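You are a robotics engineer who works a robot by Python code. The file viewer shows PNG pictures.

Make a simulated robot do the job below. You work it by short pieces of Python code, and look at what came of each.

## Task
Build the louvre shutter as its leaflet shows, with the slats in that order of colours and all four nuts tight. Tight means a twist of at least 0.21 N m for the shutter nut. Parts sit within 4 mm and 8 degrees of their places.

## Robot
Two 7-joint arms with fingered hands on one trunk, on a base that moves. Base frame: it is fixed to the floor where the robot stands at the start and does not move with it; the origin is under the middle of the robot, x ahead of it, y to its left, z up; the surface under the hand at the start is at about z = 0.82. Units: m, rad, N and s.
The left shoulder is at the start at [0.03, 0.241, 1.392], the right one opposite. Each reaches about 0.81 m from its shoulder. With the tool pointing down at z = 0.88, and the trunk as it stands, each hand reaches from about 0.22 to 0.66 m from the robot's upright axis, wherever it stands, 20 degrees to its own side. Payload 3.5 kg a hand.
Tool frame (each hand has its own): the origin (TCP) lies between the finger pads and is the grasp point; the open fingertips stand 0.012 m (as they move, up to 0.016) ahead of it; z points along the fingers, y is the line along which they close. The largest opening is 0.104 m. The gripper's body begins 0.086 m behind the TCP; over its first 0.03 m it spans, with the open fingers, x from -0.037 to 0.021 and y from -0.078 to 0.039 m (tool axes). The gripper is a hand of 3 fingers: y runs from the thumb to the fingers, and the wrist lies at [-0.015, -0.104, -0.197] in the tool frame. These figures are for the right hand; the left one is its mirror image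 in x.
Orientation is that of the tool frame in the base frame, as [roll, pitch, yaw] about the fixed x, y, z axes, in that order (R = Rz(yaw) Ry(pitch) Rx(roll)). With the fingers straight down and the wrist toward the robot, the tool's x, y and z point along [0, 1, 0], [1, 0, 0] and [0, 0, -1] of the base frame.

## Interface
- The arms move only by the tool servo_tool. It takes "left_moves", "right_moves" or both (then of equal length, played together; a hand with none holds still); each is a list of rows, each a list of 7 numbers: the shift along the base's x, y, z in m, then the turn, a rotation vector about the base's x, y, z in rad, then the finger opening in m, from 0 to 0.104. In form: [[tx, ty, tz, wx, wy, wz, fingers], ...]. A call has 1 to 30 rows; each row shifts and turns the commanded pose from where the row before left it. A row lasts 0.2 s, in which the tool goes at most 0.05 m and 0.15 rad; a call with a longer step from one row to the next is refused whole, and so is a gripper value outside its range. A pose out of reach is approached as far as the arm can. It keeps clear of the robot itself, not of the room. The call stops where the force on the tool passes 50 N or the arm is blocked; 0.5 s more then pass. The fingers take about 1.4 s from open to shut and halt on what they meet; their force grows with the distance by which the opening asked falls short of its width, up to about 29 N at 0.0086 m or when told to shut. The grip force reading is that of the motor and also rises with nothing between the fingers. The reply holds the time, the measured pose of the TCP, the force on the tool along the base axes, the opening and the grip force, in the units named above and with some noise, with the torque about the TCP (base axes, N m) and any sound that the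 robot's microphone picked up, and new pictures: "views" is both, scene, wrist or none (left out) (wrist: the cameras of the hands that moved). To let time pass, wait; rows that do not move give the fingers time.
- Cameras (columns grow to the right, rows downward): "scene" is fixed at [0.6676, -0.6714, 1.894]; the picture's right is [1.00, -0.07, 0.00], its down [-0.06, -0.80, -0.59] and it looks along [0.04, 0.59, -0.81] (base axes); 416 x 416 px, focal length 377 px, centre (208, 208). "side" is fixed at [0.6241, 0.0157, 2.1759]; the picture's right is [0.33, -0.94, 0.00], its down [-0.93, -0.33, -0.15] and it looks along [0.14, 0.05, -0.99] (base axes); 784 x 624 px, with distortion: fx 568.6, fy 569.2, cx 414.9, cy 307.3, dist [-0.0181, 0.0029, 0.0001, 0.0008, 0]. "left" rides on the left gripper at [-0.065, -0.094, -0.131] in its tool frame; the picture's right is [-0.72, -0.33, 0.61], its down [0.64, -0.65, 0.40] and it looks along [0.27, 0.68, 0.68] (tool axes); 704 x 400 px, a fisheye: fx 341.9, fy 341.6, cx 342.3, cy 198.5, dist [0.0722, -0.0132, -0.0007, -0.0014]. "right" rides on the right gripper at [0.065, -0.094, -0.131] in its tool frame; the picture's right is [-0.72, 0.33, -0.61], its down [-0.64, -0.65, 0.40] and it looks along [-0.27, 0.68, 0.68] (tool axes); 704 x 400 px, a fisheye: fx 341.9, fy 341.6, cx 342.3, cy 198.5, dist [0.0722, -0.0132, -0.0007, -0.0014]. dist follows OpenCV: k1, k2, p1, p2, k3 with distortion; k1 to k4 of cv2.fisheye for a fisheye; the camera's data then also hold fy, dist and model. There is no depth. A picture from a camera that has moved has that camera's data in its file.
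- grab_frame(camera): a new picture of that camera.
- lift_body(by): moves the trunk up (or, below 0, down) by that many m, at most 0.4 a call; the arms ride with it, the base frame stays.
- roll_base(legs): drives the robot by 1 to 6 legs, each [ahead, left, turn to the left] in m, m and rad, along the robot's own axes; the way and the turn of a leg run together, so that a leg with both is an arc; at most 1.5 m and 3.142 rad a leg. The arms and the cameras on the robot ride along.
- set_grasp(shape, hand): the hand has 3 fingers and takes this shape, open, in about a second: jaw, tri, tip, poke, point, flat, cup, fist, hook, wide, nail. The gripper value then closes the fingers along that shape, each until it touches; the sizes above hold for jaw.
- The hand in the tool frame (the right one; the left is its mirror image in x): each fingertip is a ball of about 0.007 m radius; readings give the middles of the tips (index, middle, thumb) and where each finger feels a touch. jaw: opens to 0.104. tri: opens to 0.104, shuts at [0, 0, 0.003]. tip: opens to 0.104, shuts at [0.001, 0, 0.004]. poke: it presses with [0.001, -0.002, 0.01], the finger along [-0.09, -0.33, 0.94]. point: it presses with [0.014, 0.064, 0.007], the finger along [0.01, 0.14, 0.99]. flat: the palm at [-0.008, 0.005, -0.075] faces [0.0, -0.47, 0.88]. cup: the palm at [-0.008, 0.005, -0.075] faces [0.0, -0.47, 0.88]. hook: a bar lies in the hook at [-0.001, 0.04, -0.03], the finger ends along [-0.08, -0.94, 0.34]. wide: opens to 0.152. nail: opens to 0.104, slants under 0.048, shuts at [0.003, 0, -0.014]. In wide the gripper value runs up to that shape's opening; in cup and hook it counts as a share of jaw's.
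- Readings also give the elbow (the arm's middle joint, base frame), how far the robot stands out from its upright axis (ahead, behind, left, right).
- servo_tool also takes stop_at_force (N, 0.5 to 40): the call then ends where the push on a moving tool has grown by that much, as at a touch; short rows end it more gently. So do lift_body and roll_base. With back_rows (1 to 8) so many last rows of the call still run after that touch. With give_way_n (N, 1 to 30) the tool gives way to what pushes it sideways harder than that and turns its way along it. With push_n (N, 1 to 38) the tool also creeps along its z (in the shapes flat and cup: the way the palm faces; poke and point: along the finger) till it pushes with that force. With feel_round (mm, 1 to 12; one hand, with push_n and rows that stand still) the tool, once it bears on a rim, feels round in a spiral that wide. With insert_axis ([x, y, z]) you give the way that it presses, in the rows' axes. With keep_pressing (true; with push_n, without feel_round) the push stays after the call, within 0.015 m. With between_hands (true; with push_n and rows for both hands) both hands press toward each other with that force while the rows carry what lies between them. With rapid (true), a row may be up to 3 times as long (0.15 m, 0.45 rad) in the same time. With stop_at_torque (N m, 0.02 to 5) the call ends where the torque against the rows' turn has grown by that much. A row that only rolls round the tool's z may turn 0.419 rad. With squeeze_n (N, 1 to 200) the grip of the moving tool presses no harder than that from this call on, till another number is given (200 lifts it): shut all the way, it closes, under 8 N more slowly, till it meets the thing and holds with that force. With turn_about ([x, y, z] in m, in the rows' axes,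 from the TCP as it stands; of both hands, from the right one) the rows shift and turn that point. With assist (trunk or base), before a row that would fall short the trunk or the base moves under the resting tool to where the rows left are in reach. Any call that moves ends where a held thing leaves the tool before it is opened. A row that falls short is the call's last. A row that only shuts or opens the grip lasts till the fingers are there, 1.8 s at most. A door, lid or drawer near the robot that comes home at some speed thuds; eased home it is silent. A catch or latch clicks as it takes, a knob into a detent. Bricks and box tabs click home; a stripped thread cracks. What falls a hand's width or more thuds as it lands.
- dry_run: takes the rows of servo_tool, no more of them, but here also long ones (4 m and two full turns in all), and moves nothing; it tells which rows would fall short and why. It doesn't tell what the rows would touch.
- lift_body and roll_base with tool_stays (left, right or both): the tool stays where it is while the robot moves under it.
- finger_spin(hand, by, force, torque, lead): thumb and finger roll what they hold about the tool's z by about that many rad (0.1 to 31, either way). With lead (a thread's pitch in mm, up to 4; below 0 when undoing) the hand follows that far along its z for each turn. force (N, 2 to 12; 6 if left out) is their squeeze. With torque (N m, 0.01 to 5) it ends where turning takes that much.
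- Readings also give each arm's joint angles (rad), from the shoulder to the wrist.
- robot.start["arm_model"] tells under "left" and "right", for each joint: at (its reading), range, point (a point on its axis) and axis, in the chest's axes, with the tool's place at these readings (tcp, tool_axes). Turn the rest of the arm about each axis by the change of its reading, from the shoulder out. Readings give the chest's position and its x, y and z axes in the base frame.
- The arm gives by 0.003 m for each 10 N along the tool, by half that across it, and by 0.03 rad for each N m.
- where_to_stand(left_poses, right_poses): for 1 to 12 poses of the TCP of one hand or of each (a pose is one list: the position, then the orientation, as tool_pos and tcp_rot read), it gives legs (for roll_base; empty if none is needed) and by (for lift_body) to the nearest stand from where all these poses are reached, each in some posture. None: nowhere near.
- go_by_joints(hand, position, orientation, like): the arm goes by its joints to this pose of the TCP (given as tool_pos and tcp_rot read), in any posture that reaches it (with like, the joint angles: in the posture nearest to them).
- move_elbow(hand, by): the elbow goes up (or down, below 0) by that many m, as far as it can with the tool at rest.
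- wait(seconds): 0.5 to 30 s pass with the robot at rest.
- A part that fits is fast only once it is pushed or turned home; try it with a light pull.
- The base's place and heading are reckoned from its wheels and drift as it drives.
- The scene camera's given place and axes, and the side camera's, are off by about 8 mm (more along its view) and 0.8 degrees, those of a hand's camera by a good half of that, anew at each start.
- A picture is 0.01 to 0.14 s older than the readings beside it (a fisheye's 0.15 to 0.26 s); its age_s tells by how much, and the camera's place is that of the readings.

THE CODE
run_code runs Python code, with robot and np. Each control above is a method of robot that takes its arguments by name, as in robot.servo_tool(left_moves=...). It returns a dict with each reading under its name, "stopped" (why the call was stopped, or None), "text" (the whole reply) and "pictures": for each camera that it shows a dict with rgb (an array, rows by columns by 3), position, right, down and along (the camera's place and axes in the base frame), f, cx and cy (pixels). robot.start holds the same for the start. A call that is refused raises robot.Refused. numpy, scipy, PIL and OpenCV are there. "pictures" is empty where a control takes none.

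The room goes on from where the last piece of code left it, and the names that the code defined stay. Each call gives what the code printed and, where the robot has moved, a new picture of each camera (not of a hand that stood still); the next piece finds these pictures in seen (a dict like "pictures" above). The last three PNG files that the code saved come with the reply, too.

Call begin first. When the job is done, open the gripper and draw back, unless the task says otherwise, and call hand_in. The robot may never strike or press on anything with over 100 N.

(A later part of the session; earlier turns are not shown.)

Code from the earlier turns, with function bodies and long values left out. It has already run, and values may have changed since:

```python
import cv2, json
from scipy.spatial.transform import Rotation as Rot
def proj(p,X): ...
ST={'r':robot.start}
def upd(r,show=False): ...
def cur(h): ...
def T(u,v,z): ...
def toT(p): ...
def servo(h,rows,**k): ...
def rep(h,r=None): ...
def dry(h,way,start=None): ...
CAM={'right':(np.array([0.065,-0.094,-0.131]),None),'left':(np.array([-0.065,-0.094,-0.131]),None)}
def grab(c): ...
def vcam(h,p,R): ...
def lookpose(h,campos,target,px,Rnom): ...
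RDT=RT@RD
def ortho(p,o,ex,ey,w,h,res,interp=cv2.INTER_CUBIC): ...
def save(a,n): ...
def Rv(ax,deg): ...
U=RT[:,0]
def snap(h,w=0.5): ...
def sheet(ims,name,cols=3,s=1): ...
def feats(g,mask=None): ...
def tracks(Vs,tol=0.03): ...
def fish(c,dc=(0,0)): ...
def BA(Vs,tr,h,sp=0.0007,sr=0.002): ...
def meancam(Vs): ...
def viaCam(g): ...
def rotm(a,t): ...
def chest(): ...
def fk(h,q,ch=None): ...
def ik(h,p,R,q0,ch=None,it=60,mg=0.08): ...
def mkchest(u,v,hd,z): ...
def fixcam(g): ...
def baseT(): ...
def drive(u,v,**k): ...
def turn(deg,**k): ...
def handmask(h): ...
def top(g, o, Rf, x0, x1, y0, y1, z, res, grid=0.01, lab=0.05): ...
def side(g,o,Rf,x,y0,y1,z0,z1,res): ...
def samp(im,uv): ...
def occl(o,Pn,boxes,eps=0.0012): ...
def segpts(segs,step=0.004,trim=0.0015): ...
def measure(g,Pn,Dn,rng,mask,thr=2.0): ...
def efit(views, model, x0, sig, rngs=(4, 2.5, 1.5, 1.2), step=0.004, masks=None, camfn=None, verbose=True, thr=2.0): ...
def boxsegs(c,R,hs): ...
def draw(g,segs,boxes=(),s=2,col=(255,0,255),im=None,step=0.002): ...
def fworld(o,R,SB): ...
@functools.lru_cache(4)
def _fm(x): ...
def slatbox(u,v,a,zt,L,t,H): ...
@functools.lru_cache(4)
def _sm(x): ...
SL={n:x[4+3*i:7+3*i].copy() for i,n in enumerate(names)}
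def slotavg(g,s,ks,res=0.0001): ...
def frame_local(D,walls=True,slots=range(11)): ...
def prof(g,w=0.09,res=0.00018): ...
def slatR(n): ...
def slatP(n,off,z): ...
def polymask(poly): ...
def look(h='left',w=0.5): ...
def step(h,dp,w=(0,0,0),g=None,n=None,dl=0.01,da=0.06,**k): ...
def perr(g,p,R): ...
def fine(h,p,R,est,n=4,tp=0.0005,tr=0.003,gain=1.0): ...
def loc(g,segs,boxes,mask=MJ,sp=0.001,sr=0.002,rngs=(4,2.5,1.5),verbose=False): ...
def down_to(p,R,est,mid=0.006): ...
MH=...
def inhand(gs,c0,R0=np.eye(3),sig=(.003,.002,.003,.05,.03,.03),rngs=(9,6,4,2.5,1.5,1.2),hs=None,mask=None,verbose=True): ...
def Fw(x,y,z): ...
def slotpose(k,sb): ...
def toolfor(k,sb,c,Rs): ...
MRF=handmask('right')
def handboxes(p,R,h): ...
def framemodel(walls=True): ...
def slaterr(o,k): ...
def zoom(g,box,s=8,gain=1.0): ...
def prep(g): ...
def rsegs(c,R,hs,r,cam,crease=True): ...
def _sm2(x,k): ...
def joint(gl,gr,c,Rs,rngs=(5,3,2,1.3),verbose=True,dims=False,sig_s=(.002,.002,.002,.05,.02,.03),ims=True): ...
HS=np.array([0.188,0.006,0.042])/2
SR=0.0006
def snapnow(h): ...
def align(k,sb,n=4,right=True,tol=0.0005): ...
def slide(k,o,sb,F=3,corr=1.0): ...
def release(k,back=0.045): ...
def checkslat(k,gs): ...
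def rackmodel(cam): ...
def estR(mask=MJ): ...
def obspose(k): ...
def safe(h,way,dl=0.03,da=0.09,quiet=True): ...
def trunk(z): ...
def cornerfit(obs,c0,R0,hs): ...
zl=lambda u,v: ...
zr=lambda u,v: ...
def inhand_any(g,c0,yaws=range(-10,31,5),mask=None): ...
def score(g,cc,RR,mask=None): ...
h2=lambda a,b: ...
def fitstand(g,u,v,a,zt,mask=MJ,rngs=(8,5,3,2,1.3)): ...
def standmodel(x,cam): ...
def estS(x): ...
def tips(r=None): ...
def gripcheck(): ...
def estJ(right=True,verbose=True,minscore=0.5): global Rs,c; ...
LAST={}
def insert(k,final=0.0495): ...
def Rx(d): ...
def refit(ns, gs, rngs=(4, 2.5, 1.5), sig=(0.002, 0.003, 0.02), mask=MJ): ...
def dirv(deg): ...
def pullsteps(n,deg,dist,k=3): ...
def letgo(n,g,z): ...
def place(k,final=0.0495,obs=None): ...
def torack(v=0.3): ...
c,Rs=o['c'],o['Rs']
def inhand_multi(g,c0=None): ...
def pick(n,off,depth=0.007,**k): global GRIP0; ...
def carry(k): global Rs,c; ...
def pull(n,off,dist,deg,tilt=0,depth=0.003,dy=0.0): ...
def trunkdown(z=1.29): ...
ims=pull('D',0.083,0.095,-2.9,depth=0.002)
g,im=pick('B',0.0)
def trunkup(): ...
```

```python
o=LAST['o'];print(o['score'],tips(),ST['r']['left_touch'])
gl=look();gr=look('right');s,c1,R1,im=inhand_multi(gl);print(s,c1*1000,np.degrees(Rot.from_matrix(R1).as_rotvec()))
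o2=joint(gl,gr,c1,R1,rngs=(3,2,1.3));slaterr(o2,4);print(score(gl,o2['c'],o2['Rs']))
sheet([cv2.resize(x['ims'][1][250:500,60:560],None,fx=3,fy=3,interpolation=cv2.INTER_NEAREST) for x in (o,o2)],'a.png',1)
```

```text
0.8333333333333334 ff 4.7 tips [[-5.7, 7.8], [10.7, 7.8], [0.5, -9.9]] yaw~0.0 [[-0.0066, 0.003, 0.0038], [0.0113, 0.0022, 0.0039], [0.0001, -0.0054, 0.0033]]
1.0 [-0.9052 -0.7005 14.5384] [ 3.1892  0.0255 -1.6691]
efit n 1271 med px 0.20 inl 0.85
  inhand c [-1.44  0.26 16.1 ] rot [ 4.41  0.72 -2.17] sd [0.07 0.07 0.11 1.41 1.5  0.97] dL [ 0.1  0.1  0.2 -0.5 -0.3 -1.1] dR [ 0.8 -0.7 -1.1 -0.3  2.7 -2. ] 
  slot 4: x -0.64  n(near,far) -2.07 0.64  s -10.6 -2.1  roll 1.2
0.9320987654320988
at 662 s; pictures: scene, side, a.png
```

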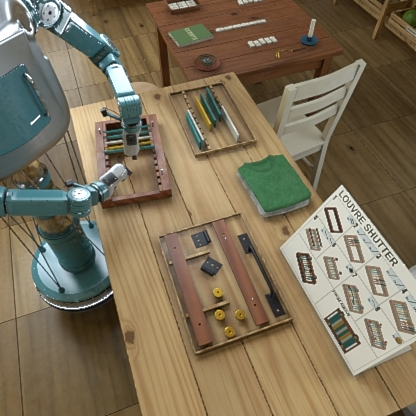

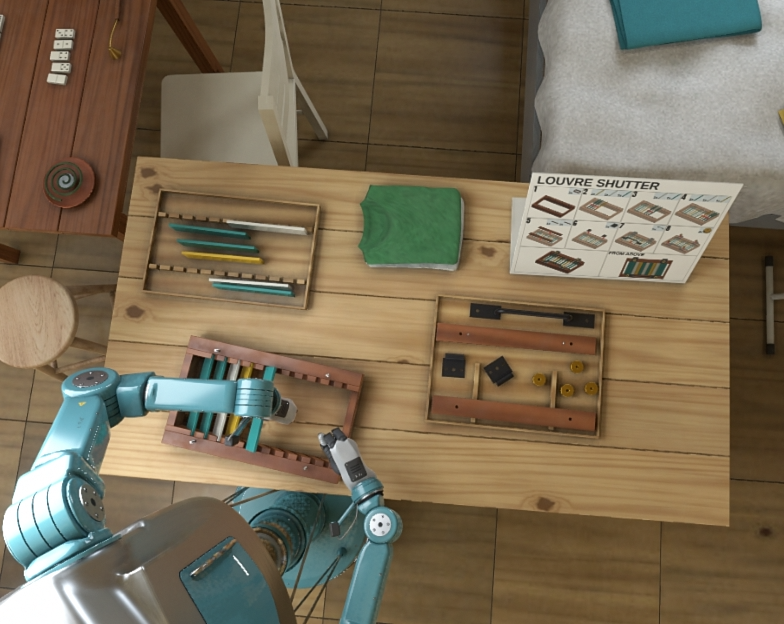

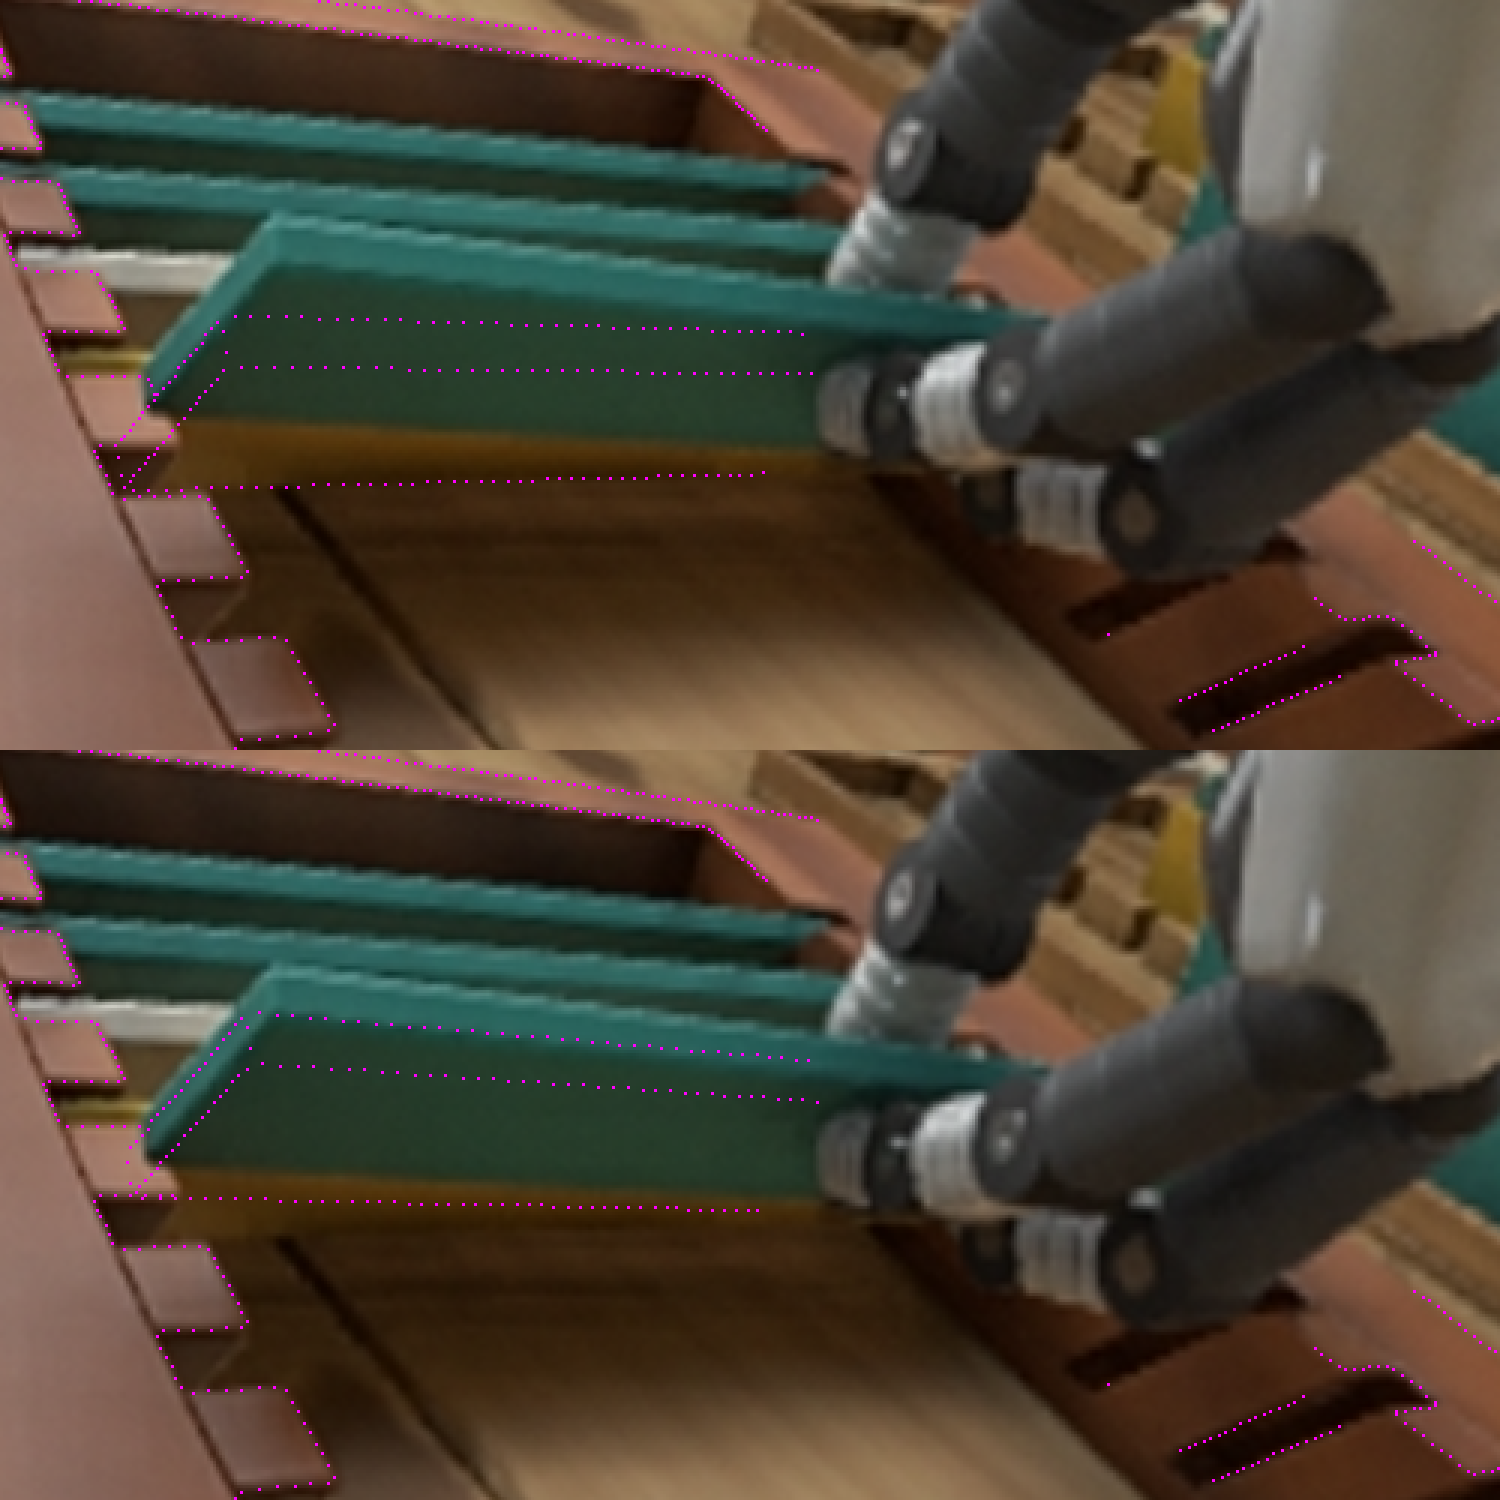

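```python
step('left',-slotpose(4,0)[1][:,2]*0.012,dl=0.004)
def vscore(g,b,boxes,mask,tol=0.9,thr=4.0):
    segs=np.array(rsegs(*b,SR,g['position']));i,t=segpts(segs,0.003)
    Pn=segs[i,0]+t[:,None]*(segs[i,1]-segs[i,0]);D=segs[i,1]-segs[i,0];D/=np.linalg.norm(D,axis=1,keepdims=True)
    uv0=proj(g,Pn);vis=~occl(g['position'],Pn,boxes+[(b[0],b[1],b[2]-0.0002)])&(uv0[:,0]>4)&(uv0[:,0]<699)&(uv0[:,1]>4)&(uv0[:,1]<395)
    vis[vis]&=mask[uv0[vis,1].astype(int),uv0[vis,0].astype(int)]>0
    if vis.sum()<5: return 0.0
    ok,uv,n,w=measure(g,Pn[vis],D[vis],1.5,mask,thr);good=ok&(np.abs(((uv-uv0[vis])*n).sum(1))<tol)
    # weigh each edge alike, so that the short end edges count
    ii=i[vis];sc=[(good[ii==j].mean(),np.sqrt((ii==j).sum())) for j in set(ii)]
    return sum(a*b_ for a,b_ in sc)/sum(b_ for a,b_ in sc)
def locF(g,extra=()):
    S,B=framemodel();o_='right' if g['hand']=='left' else 'left'
    o=loc(g,S,B+list(extra)+handboxes(*cur(o_),o_),mask=MH if g['hand']=='left' else MRF,sp=0.0015,sr=0.003);o['f32b']=prep(g);return o
def search(gl,gr,c1,R1):
    b0=(gl['p']+gl['R']@c1,gl['R']@R1,HS);L=locF(gl,[b0]);Rr_=locF(gr,[b0]);cam=CAM['left'][0]
    occ=framemodel()[1]+handboxes(L['p'],L['R'],'left');res=[]
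    for dn in np.arange(-0.009,0.0091,0.001):
        for df in (-0.004,-0.002,0,0.002,0.004):
            e=[c1+s*R1[:,0]*HS[0] for s in(-1,1)];e=[p+(p-cam)/np.linalg.norm(p-cam)*d for p,d in zip(e,(dn,df))]
            x=e[1]-e[0];x/=np.linalg.norm(x);ax=np.cross(R1[:,0],x);R2=Rot.from_rotvec(ax).as_matrix()@R1;c2=e[0]+x*HS[0]
            res.append((vscore(Rr_,(L['p']+L['R']@c2,L['R']@R2,HS),occ,MRF,tol=1.2),dn,df,c2,R2))
    res.sort(key=lambda r:-r[0]);return res[:3]
def rscore(o,gr):
    x=o['x'];g=dict(gr,**vcam('right',gr['p']+x[12:15],Rot.from_rotvec(x[15:18]).as_matrix()@gr['R']))
    return vscore(g,o['box'],framemodel()[1]+handboxes(o['p'],o['R'],'left'),MRF)
def estJ(right=True,verbose=True,minscore=0.5):
    global c,Rs
    gl=look();gripcheck();gr=fixcam(snapnow('right'));prep(gl);prep(gr)
    o=joint(gl,gr,c,Rs,verbose=verbose,rngs=(4,2.5,1.5,1.2));s=score(gl,o['c'],o['Rs']);s2=rscore(o,gr)
    if (s<0.7 or s2<0.72) and not DEEP[0]:
        _,c1,R1,_=inhand_multi(gl)
        for sc,dn,df,c2,R2 in search(gl,gr,c1,R1)[:2]:
            o2=joint(gl,gr,c2,R2,verbose=verbose,rngs=(2.5,1.5,1.2));t=score(gl,o2['c'],o2['Rs']);t2=rscore(o2,gr)
            if t+t2>s+s2:o,s,s2=o2,t,t2
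    o['score']=s;o['rscore']=s2;LAST['o']=o;print('   [%.2f %.2f]'%(s,s2),end='')
    if (s<minscore or s2<0.55) and not DEEP[0]: sheet(o['ims'],'a.png',1);raise RuntimeError('poor fit')
    c,Rs=o['c'],o['Rs'];return o
DEEP=[False]
_slide=slide
def slide(*a,**k):
    DEEP[0]=True
    try: return _slide(*a,**k)
    finally: DEEP[0]=False
o=estJ();slaterr(o,4);print(c*1000,np.degrees(Rot.from_matrix(Rs).as_rotvec()))
save(cv2.resize(o['ims'][1][250:500,60:560],None,fx=3,fy=3,interpolation=cv2.INTER_NEAREST),'a.png')
```

```text
efit n 1251 med px 0.21 inl 0.83
  inhand c [-2.13  2.07 19.03] rot [ 4.04  4.46 -4.19] sd [0.1  0.09 0.15 2.07 1.85 1.22] dL [-0.5 -0.1  0.6 -2.1 -0.6 -1.4] dR [ 0.8 -0.7 -1.1 -0.   2.5 -1.6] 
efit n 1321 med px 0.19 inl 0.88
  inhand c [-0.59 -1.2  13.84] rot [ 2.51  1.42 -1.85] sd [0.06 0.05 0.08 1.22 1.16 0.71] dL [-0.5  0.1  0.7 -3.4 -0.1 -1.1] dR [ 0.9 -0.7 -1.2  0.1  2.3 -1.6] 
efit n 1320 med px 0.19 inl 0.88
  inhand c [-0.59 -1.2  13.84] rot [ 2.53  1.41 -1.85] sd [0.06 0.05 0.08 1.21 1.16 0.71] dL [-0.5  0.1  0.7 -3.3 -0.1 -1.2] dR [ 0.9 -0.7 -1.2  0.1  2.3 -1.6] 
   [0.98 0.77]  slot 4: x 1.03  n(near,far) -2.12 1.87  s -23.8 -16.9  roll -1.3
[-0.5899 -1.2008 13.8405] [ 2.5052  1.4172 -1.8536]
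at 663 s; pictures: scene, left, side, a.png
```

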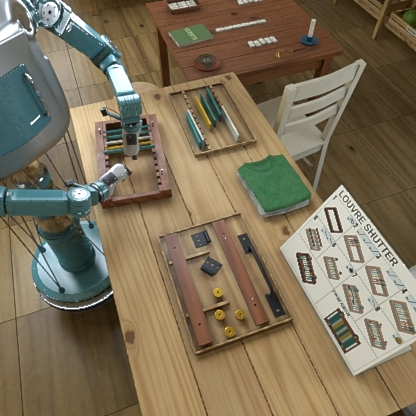

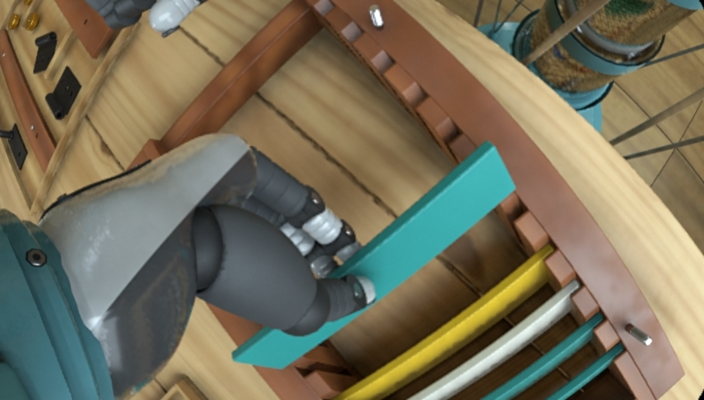

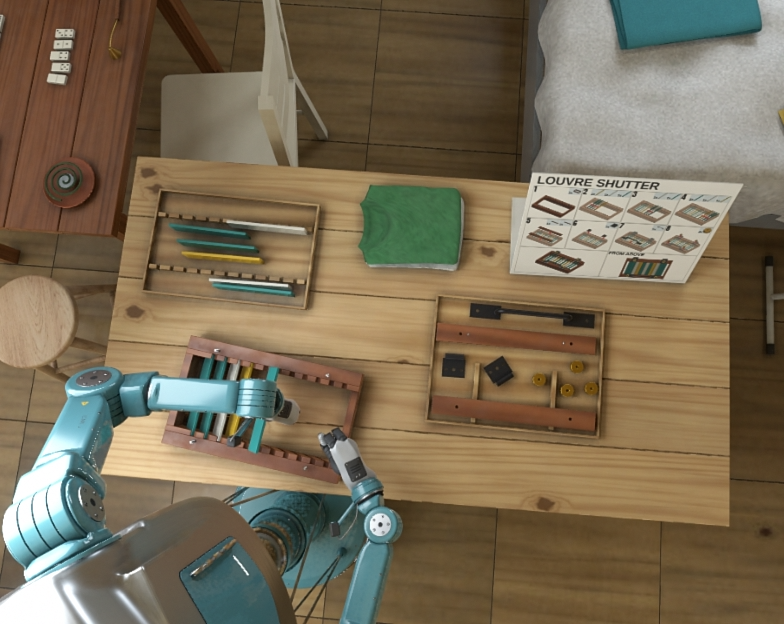

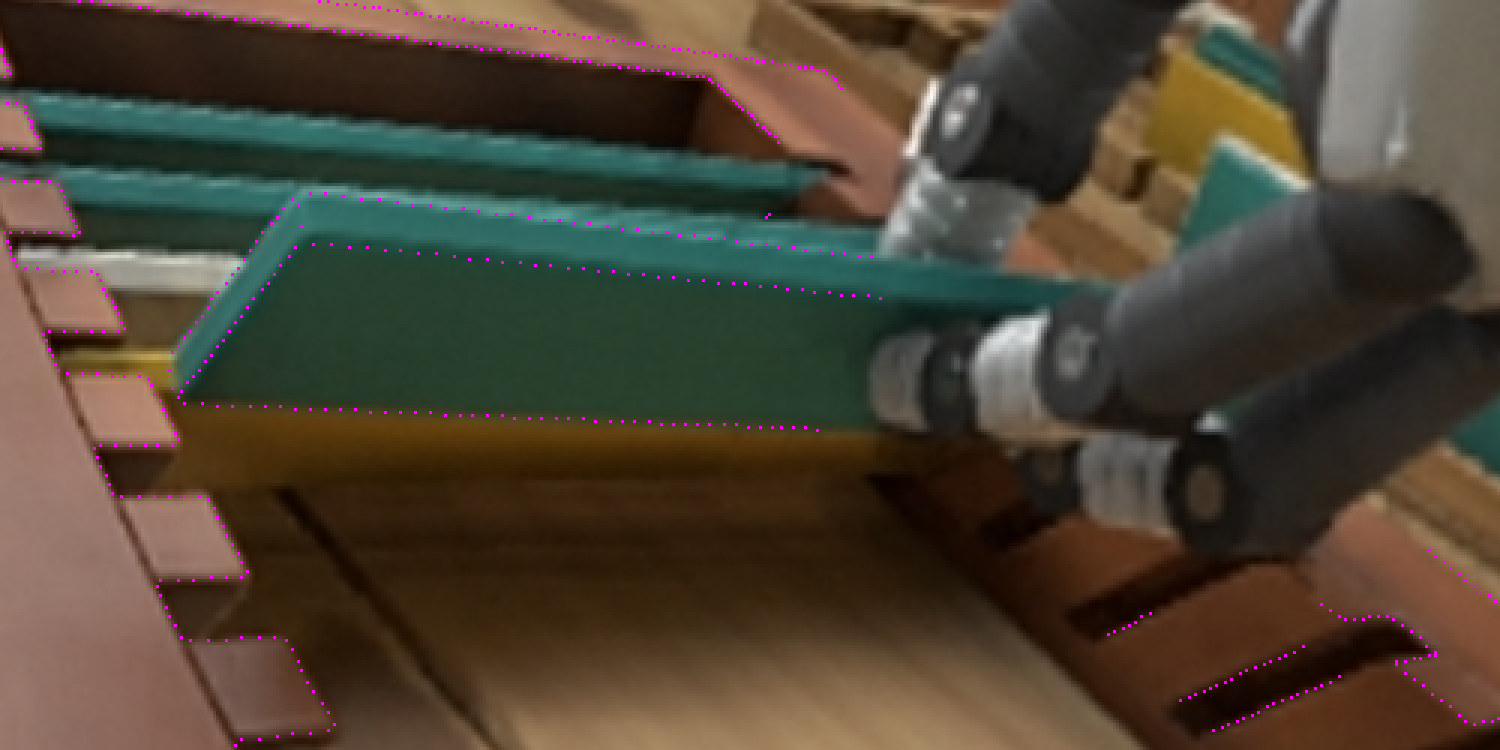

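```python
def finish(k,final=0.0495):
    o,ok=insert(k,final);print('inserted',ok)
    if ok: release(k);ims=checkslat(k,[look(),look('right')]);sheet(ims,'a.png',1,0.6)
    else: sheet(o['ims'],'a.png',1);raise RuntimeError('not in')
finish(4)
```

```text
[0.98 0.88]  slot 4: x 1.01  n(near,far) -2.13 1.80  s -23.8 -16.9  roll -1.3
   [0.96 0.44]Traceback (most recent call last):
  File "code76", line 3, in finish
    o,ok=insert(k,final);print('inserted',ok)
         ~~~~~~^^^^^^^^^
  File "code60", line 3, in insert
    o,ok=align(k,-0.015,1,RIGHT)
         ~~~~~^^^^^^^^^^^^^^^^^^
  File "code41", line 11, in align
    o=estJ(right,verbose=False);e,roll=slaterr(o,k)
  File "code75", line 38, in estJ
    if (s<minscore or s2<0.55) and not DEEP[0]: sheet(o['ims'],'a.png',1);raise RuntimeError('poor fit')
                                                                          ^^^^^^^^^^^^^^^^^^^^^^^^^^^^^^
RuntimeError: poor fit
at 665 s; pictures: scene, left, side, a.png
```

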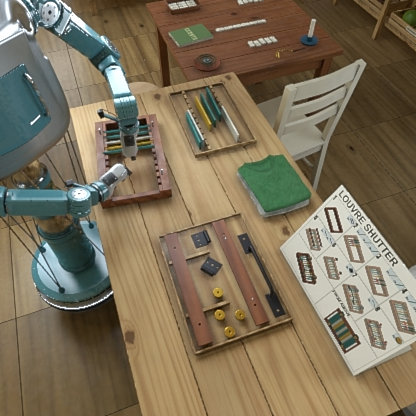

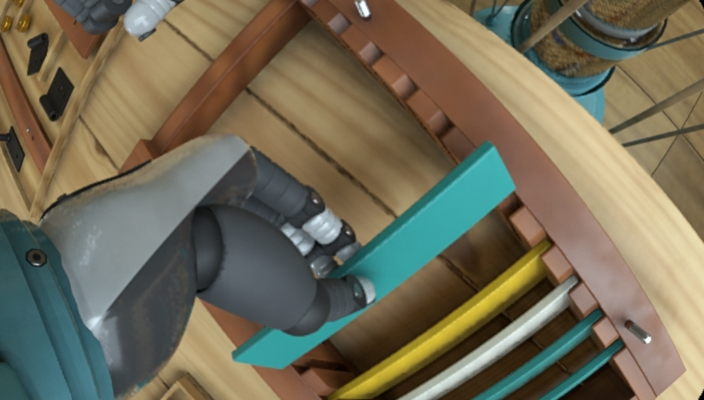

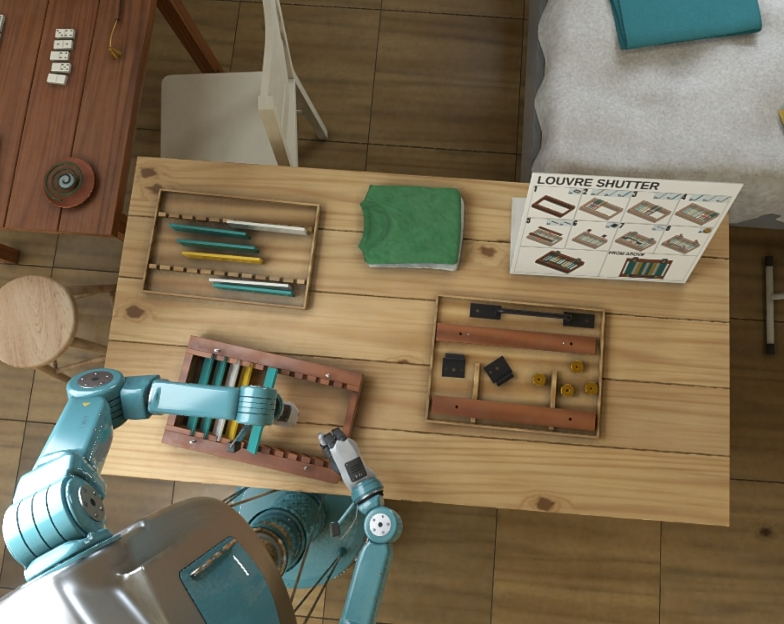

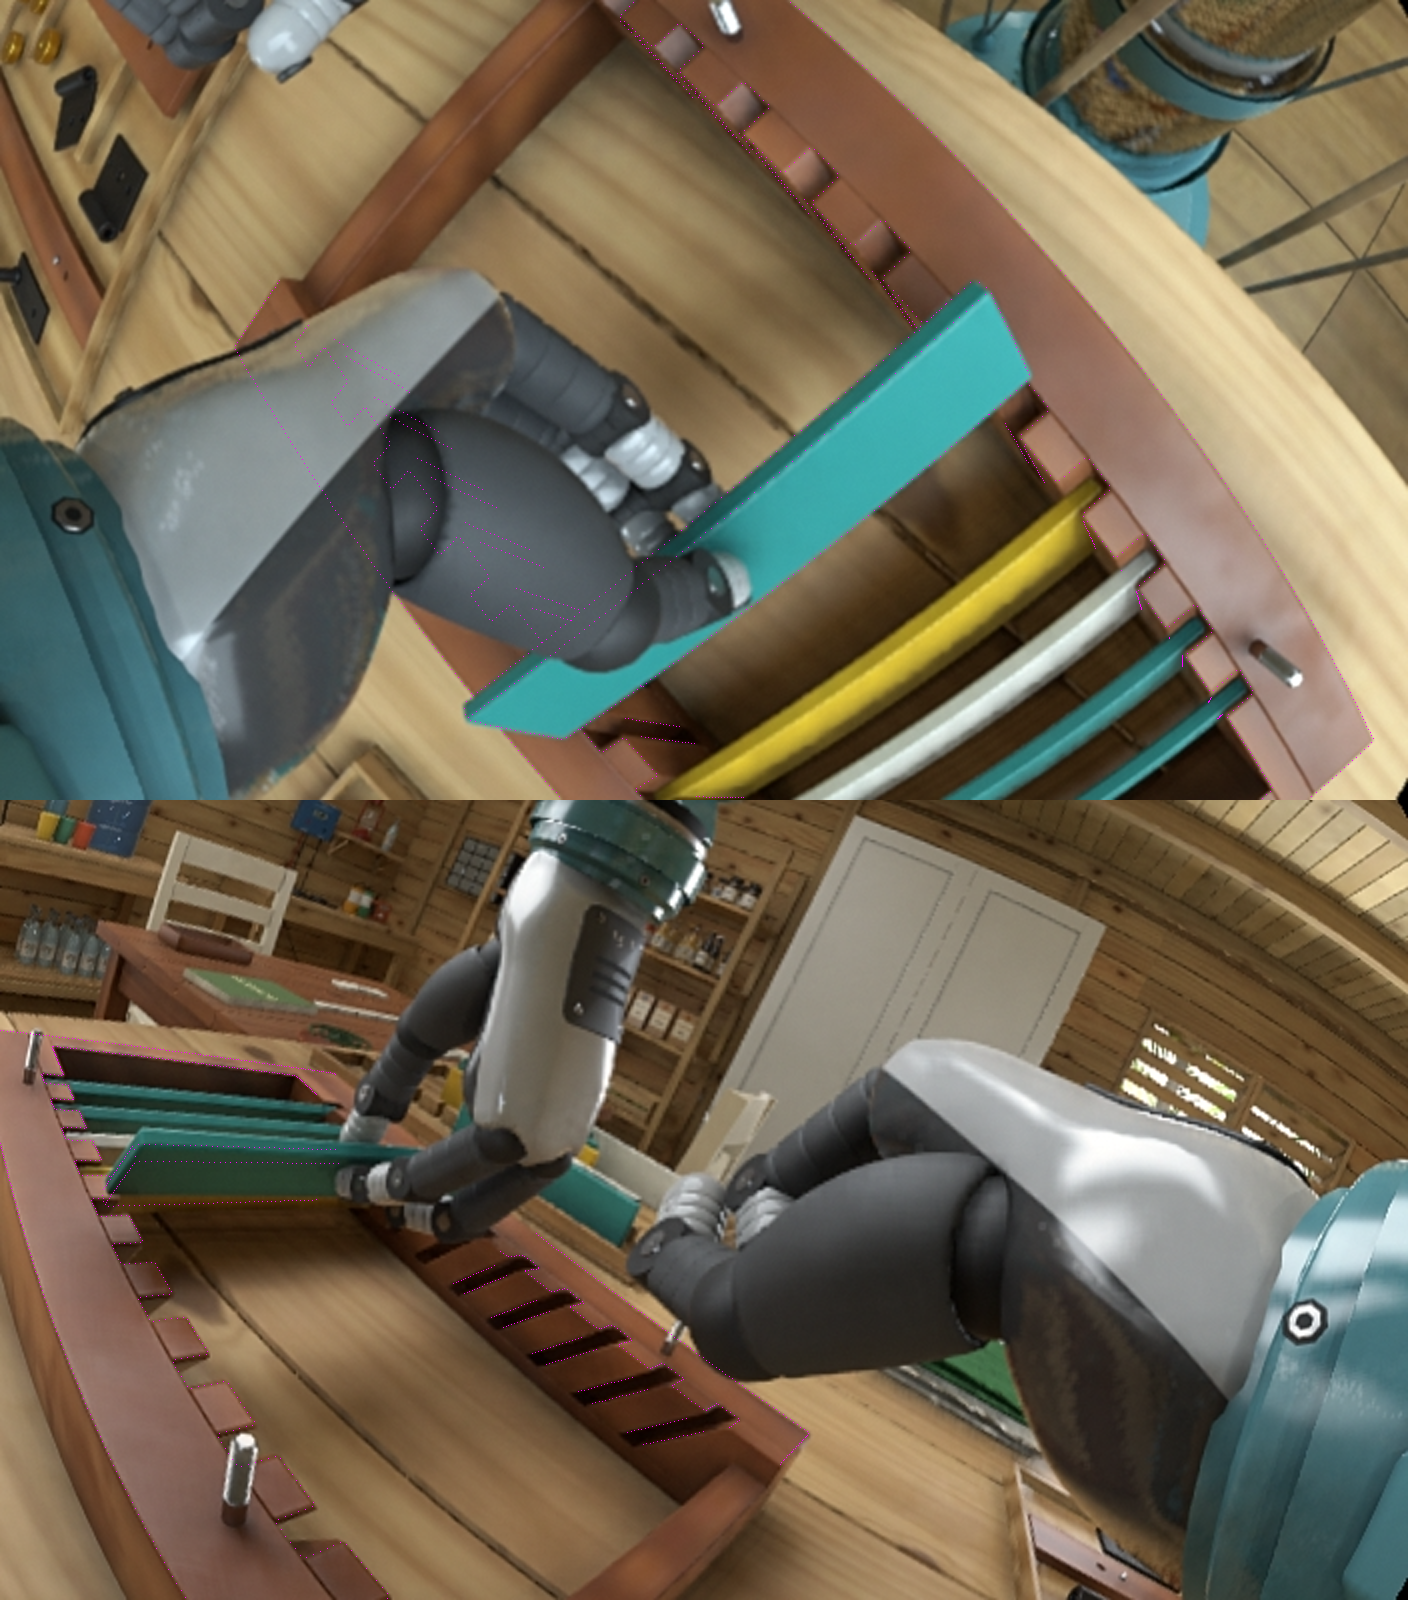

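```python
gl=look();gr=fixcam(snapnow('right'));print(c*1000,np.degrees(Rot.from_matrix(Rs).as_rotvec()),tips())
b0=(gl['p']+gl['R']@c,gl['R']@Rs,HS);L=locF(gl,[b0]);Rr_=locF(gr,[b0]);print(L['dx']*1000,Rr_['dx']*1000)
b=(L['p']+L['R']@c,L['R']@Rs,HS);occ=framemodel()[1]+handboxes(L['p'],L['R'],'left')
print(score(gl,c,Rs),vscore(Rr_,b,occ,MRF))
_,c1,R1,_=inhand_multi(gl);print(c1*1000,np.degrees(Rot.from_matrix(R1).as_rotvec()))
for r_ in search(gl,gr,c1,R1): print(r_[:3],r_[3]*1000,np.degrees(Rot.from_matrix(r_[4]).as_rotvec()))
for rg in ((4,),(2.5,),(1.5,1.2)):
    o=joint(gl,gr,c,Rs,rngs=rg);print(rscore(o,gr))
im=draw(Rr_,rsegs(*b,SR,Rr_['position']),occ+[b],s=6);save(im[750:1500,180:1680],'a.png')
```

```text
[-0.606  -1.1991 13.827 ] [ 2.4841  1.4413 -1.8707] ff 4.8 tips [[-5.7, 7.8], [10.5, 7.3], [-0.2, -10.7]] yaw~-1.8
[-0.3438  0.724   1.4631 -3.2864  2.076  -0.5077] [ 0.8259 -0.8503 -1.086  -0.1697  2.5784 -1.7151]
0.9878048780487805 0.71646520719101
[-0.5149 -0.7292 14.4639] [ 2.2012  1.6728 -1.9844]
(np.float64(1.0), np.float64(-0.0020000000000000052), -0.002) [-0.233  -1.6517 12.976 ] [ 2.2003  1.5544 -1.9082]
(np.float64(1.0), np.float64(-0.0020000000000000052), 0) [-0.2052 -1.2559 13.6181] [ 2.1973  1.1675 -1.6593]
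(np.float64(0.985209676013425), np.float64(-0.0030000000000000044), 0.002) [-0.0367 -1.1295 13.8273] [ 2.1924  0.5343 -1.2518]
efit n 1310 med px 0.32 inl 0.68
  inhand c [-0.63 -0.1  15.64] rot [ 3.08  2.21 -2.45] sd [0.06 0.05 0.08 1.16 1.14 0.72] dL [-0.3 -0.3  1.2  1.9  0.1 -0.9] dR [ 0.7 -0.4 -0.8 -1.   4.3 -1.9] 
0.4049040862226295
efit n 1308 med px 0.30 inl 0.71
  inhand c [-0.68 -0.16 15.52] rot [ 3.03  2.2  -2.43] sd [0.07 0.05 0.08 1.21 1.21 0.77] dL [-0.4 -0.3  1.1  1.9 -0.5 -0.7] dR [ 0.7 -0.2 -0.7 -1.7  4.1 -2.4] 
0.3936700287077847
efit n 1244 med px 0.24 inl 0.79
  inhand c [-0.96 -0.06 15.63] rot [ 2.98  2.45 -2.59] sd [0.09 0.06 0.1  1.39 1.44 0.93] dL [-0.4 -0.   1.3  0.1 -0.  -0.9] dR [ 0.7 -0.1 -1.  -1.2  3.  -2.6] 
0.4748491306097485
at 665 s; pictures: scene, side, a.png
```

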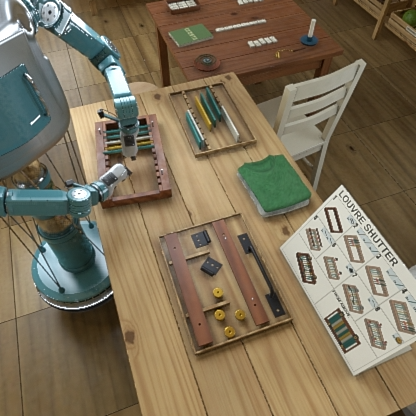

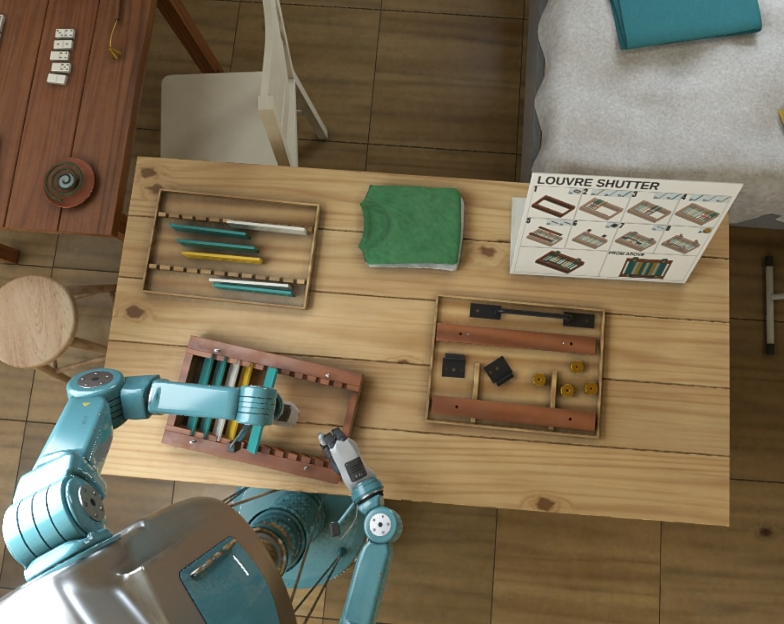

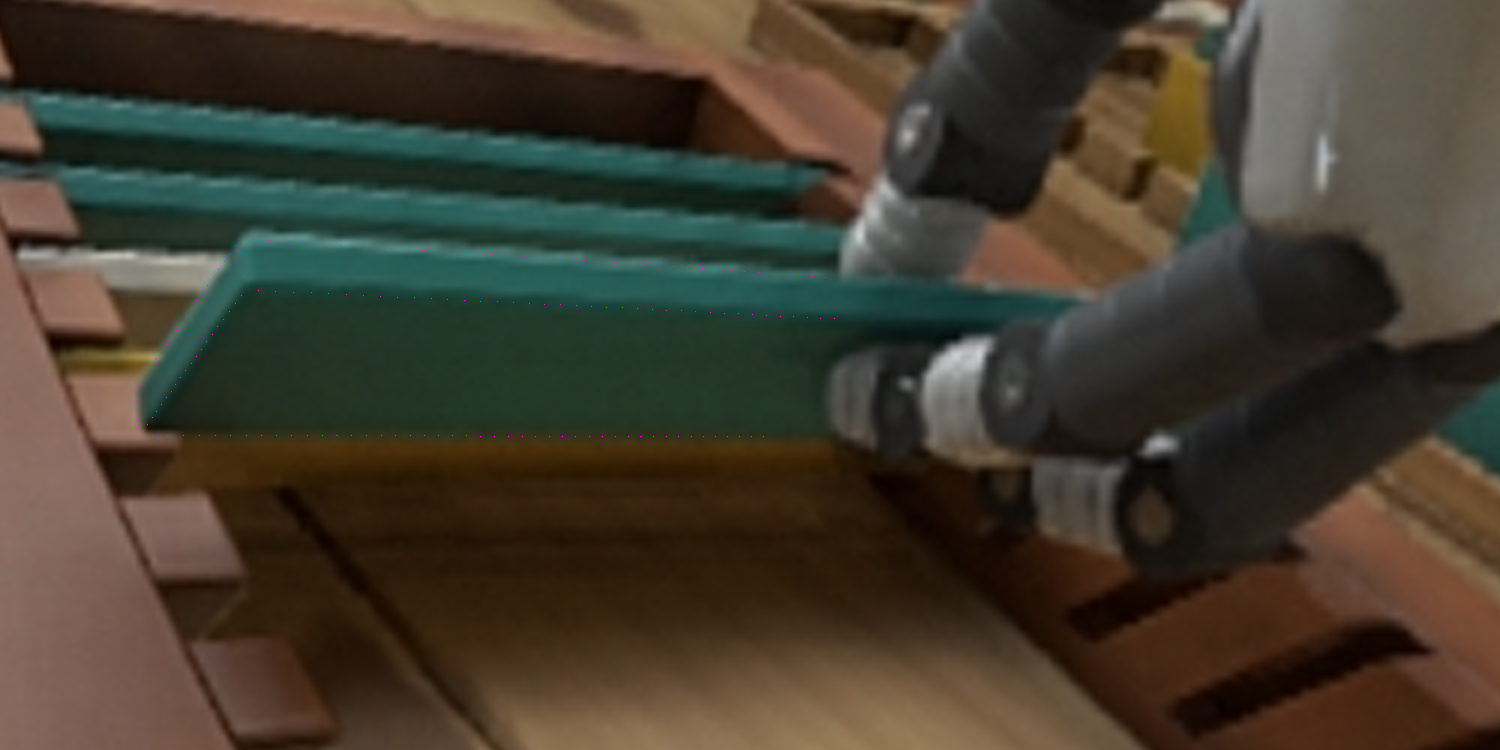

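```python
def estJ(right=True,verbose=True,minscore=0.5):
    global c,Rs
    gl=look();gripcheck();gr=fixcam(snapnow('right'));prep(gl);prep(gr)
    b0=(gl['p']+gl['R']@c,gl['R']@Rs,HS);gl=locF(gl,[b0]);gr=locF(gr,[b0])
    o=joint(gl,gr,c,Rs,verbose=verbose,rngs=(2.5,1.5,1.2));s=score(gl,o['c'],o['Rs']);s2=rscore(o,gr)
    if (s<0.7 or s2<0.7) and not DEEP[0]:
        _,c1,R1,_=inhand_multi(gl)
        for sc,dn,df,c2,R2 in search(gl,gr,c1,R1)[:2]:
            o2=joint(gl,gr,c2,R2,verbose=verbose,rngs=(2,1.5,1.2));t=score(gl,o2['c'],o2['Rs']);t2=rscore(o2,gr)
            if t+t2>s+s2:o,s,s2=o2,t,t2
    o['score']=s;o['rscore']=s2;o['dx']=gl['dx'];LAST['o']=o;print('   [%.2f %.2f]'%(s,s2),end='')
    if (s<minscore or s2<0.55) and not DEEP[0]: sheet(o['ims'],'a.png',1);raise RuntimeError('poor fit')
    c,Rs=o['c'],o['Rs'];return o
finish(4)
```

```text
[0.99 0.95]  slot 4: x -0.63  n(near,far) -2.02 -0.09  s -16.1 -14.9  roll -0.3
   [0.99 0.98]  slot 4: x -0.50  n(near,far) -0.46 -0.96  s -14.8 -14.1  roll 0.1
  inhand [-0.4 -1.3 13.6] [ 2.2  1.2 -1.7] NOT CONVERGED
   [0.99 0.94]  slot 4: x -0.66  n(near,far) -4.87 3.22  s -15.8 -13.0  roll 0.4
   [0.99 0.90]  slot 4: x 0.94  n(near,far) 0.26 -1.94  s -4.0 -6.9  roll 0.3
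   [0.99 0.84]  slot 4: x 1.42  n(near,far) 0.81 -0.81  s -4.8 -7.6  roll 0.6
   [0.99 0.89]  slot 4: x -0.55  n(near,far) 0.85 0.02  s -6.4 -5.8  roll -0.0
   [1.00 0.93]  slot 4: x -0.50  n(near,far) 1.92 -2.10  s -6.1 -7.1  roll 0.1
   [0.99 0.89]  slot 4: x -0.79  n(near,far) 0.86 -0.13  s -6.0 -6.0  roll 0.3
  inhand [-0.9 -1.2 13.9] [ 3.2  2.  -1.3] NOT CONVERGED
  slot 4: x -0.79  n(near,far) 0.86 -0.13  s -6.0 -6.0  roll 0.3
   [0.98 0.91]  slot 4: x 0.88  n(near,far) -0.07 -0.27  s 9.7 9.3  roll 2.8
   F [-0.7  0.   0.1] inhand [-0.8 -1.6 13.7] [ 5.9  1.8 -1.3] dL [-0.4  0.3  0.1 -0.5  0.9 -0.7]
   [0.90 0.87]  slot 4: x -0.28  n(near,far) -0.53 -0.10  s 26.1 27.1  roll -1.1
   F [0.3 0.4 0.3] inhand [-0.5 -1.3 13.7] [ 4.1  1.8 -1.4] dL [-0.2  0.2  0.4 -3.3  2.5 -1.2]
   s 48.5 F [-0.6  0.3 -1.5]
inserted True
  slat 4 depth 47.2 tilt -0.68 deg x 0.0
at 686 s; pictures: scene, left, side, a.png
```

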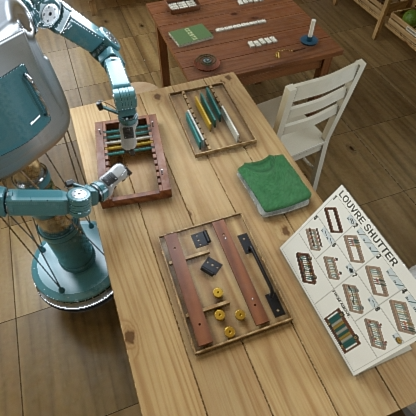

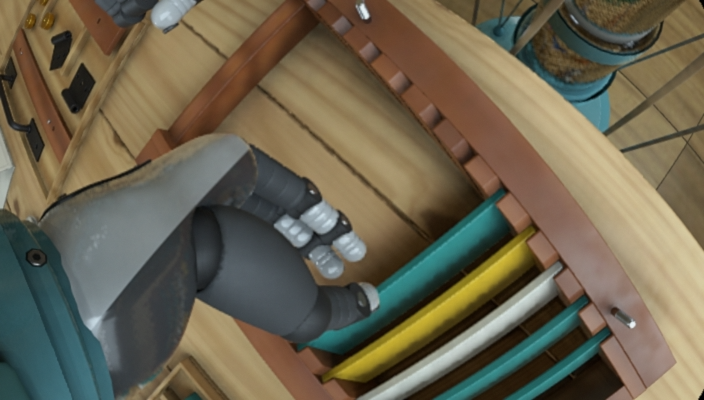

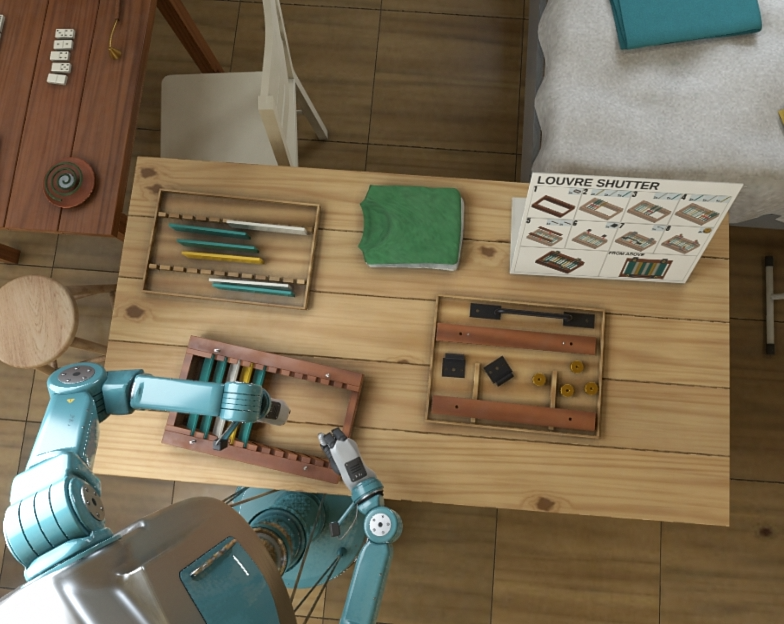

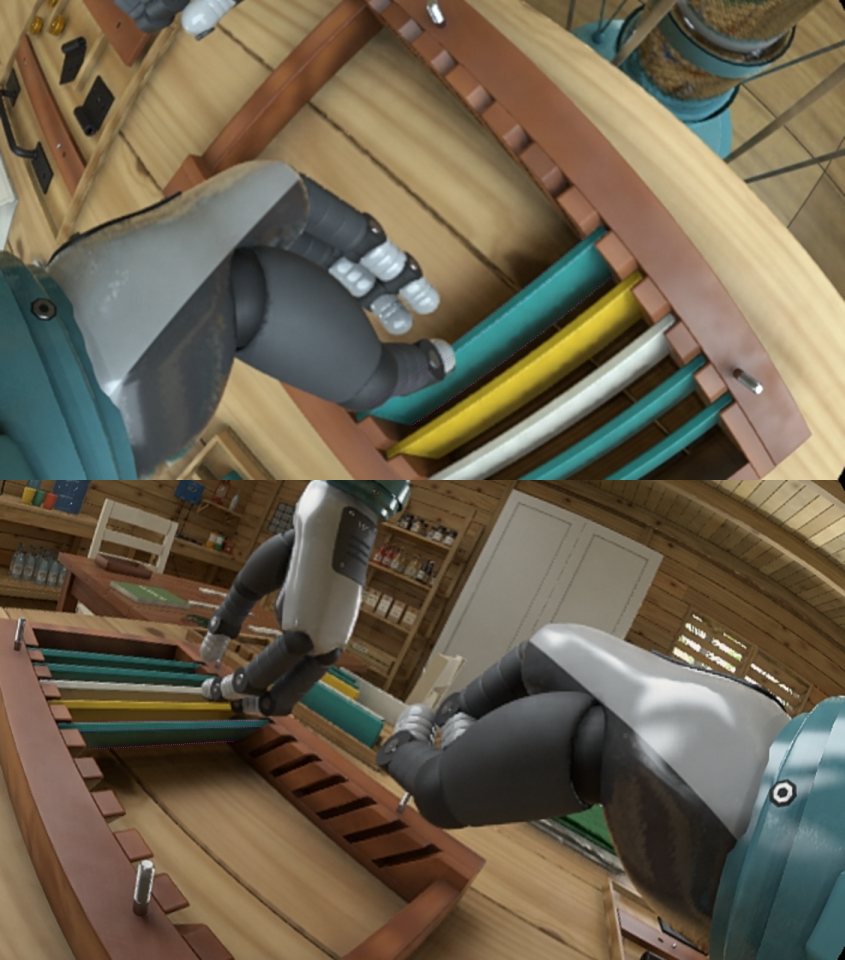

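```python
def fetch(n,off=0.0,**k):
    torack(SL[n][1]);p=slatP(n,off,0.86)
    low='every row' not in dry('left',[(p+[0,0,0.07],slatR(n)),(p+0.025*U,slatR(n))])
    if low: safe('left',[(T(0.88,SL[n][1],0.97),RDT)]);trunkdown(1.30)
    if ST['r']['left_shape']!='jaw': upd(robot.set_grasp(shape='jaw',hand='left'))
    servo('left',[[0,0,0,0,0,0,0.016]]);g=look();refit([n],[g])
    g,im=pick(n,off,sq=4.5,**k);save(cv2.resize(im,None,fx=0.6,fy=0.6,interpolation=cv2.INTER_AREA),'b.png')
    if low: trunkup();step('left',[0,0,-0.06],dl=0.02)
fetch('C');place(5)
```

```text
chest [0.1359, 0.242, 1.2996]
efit n 561 med px 0.14 inl 0.93
   C [969.7 243.4] -2.27 moved [ 0.3 -0.7]
  fine 0 [ 2.75  0.46 -7.81] [ 1.8 -4.1 -1.9] dx [ 0.   0.3  0.2 -0.7  2.4  1.8]
  fine 1 [-0.98 -0.14 -0.57] [-4.9 -0.7 -0.9] dx [ 0.5  0.1 -0.3 -1.   0.7  1.2]
  fine 2 [-0.22  0.13 -0.21] [4.1 5.1 5.3] dx [ 0.2  0.6  0.3 -1.   2.   3.4]
  at mid [-0.34  0.51 -5.82] [-0.9 -3.8  3.5]
  at end [-0.39  0.35  0.35] [ 0.3 -4.  -4.6]
  grip ff 4.4 tips [[-5.2, 5.6], [11.3, 6.5], [-0.1, -11.0]] yaw~3.1
  picked score 0.82 [ 1.3 -2.9 13.2] [ 1.4 -0.4  1.9] ff 4.4 tips [[-5.2, 5.6], [11.3, 6.5], [-0.1, -11.0]] yaw~3.1
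move left err 0.0040 0.002 left T [0.9007 0.2455 0.9565] rpy [3.141 0.002 1.77 ] F [ 0.1 -0.1  0.4] w 0.0021 ff 4.6 q [0.115, 0.504, 0.66, 1.735, 0.175, -1.459, 0.349]
chest [0.1279, 0.2512, 1.39]
move right err 0.0056 0.004 right T [0.4934 0.0128 0.9339] rpy [ 2.52  -0.317  2.318] F [ 0.2 -0.3 -0.7] w 0.0002 ff 0.0 q [0.403, -0.023, -0.775, 1.037, 1.644, -0.864, -1.309]
  carry score 0.97 [ 0.6 -1.5 14.2] [ 0.4  2.4 -2.3]
   [0.94 0.82]  slot 5: x 0.34  n(near,far) -5.79 3.26  s -40.7 -38.9  roll 5.5
   [0.89 0.84]  slot 5: x -0.48  n(near,far) -1.76 -2.61  s -13.0 -14.8  roll -0.3
  inhand [ 0.8 -2.2 13.3] [5.7 2.4 0.3] NOT CONVERGED
   [0.88 0.86]  slot 5: x -0.57  n(near,far) -1.63 -2.52  s -13.0 -14.8  roll -0.4
   [0.85 0.84]  slot 5: x -0.37  n(near,far) -2.43 5.54  s -5.1 -7.4  roll -3.3
   [0.90 0.90]  slot 5: x -1.23  n(near,far) -1.53 2.18  s -6.2 -4.4  roll -0.6
   [0.92 0.85]  slot 5: x -1.26  n(near,far) 0.75 0.53  s -6.4 -4.8  roll 0.1
   [0.93 0.90]  slot 5: x -0.30  n(near,far) -0.66 -0.12  s -8.8 -2.6  roll 0.8
   [0.84 0.87]  slot 5: x 0.17  n(near,far) -0.32 -0.23  s -7.5 -5.8  roll -0.6
  inhand [ 0.3 -2.1 14.4] [ 3.1 -0.1  3.5] NOT CONVERGED
  slot 5: x 0.17  n(near,far) -0.32 -0.23  s -7.5 -5.8  roll -0.6
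   [0.27 0.51]  slot 5: x -0.37  n(near,far) 1.04 0.33  s 8.7 7.7  roll -0.7
   F [ 0.2 -1.2 -1. ] inhand [-0.2 -3.  12.7] [2.6 0.1 3.2] dL [ 0.9 -0.1 -0.1 -7.1 -0.6  0.4]
   [0.19 0.40]  slot 5: x 0.13  n(near,far) -1.57 -0.42  s 24.1 24.4  roll -0.1
   F [-0.8 -2.3 -1.9] inhand [-0.2 -3.6 11.4] [2.2 0.1 3.4] dL [-0.2 -0.2  0.5 -3.2  1.4 -0.7]
STOPPED: stopped in row 5 (left hand): the force on the tool changed by as much as was asked; the commanded pose now lies on the row's line, as far along as the tool got
   s 29.4 F [-0.2 -0.6  0.6]
STOPPED: stopped in row 4 (left hand): the force on the tool changed by as much as was asked; the commanded pose now lies on the row's line, as far along as the tool got
   s 31.6 F [ 0.2 -1.7 -0.7]
STOPPED: stopped in row 3 (left hand): the force on the tool changed by as much as was asked; the commanded pose now lies on the row's line, as far along as the tool got
   s 32.1 F [ 0.3 -1.8 -1.2]
inserted False
Traceback (most recent call last):
  File "code79", line 10, in <module>
    fetch('C');place(5)
               ~~~~~^^^
  File "code65", line 7, in place
    else: sheet(o['ims'],'a.png',1);raise RuntimeError('not in')
                                    ^^^^^^^^^^^^^^^^^^^^^^^^^^^^
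RuntimeError: not in
at 743 s; pictures: scene, right, left, side, b.png, a.png
```

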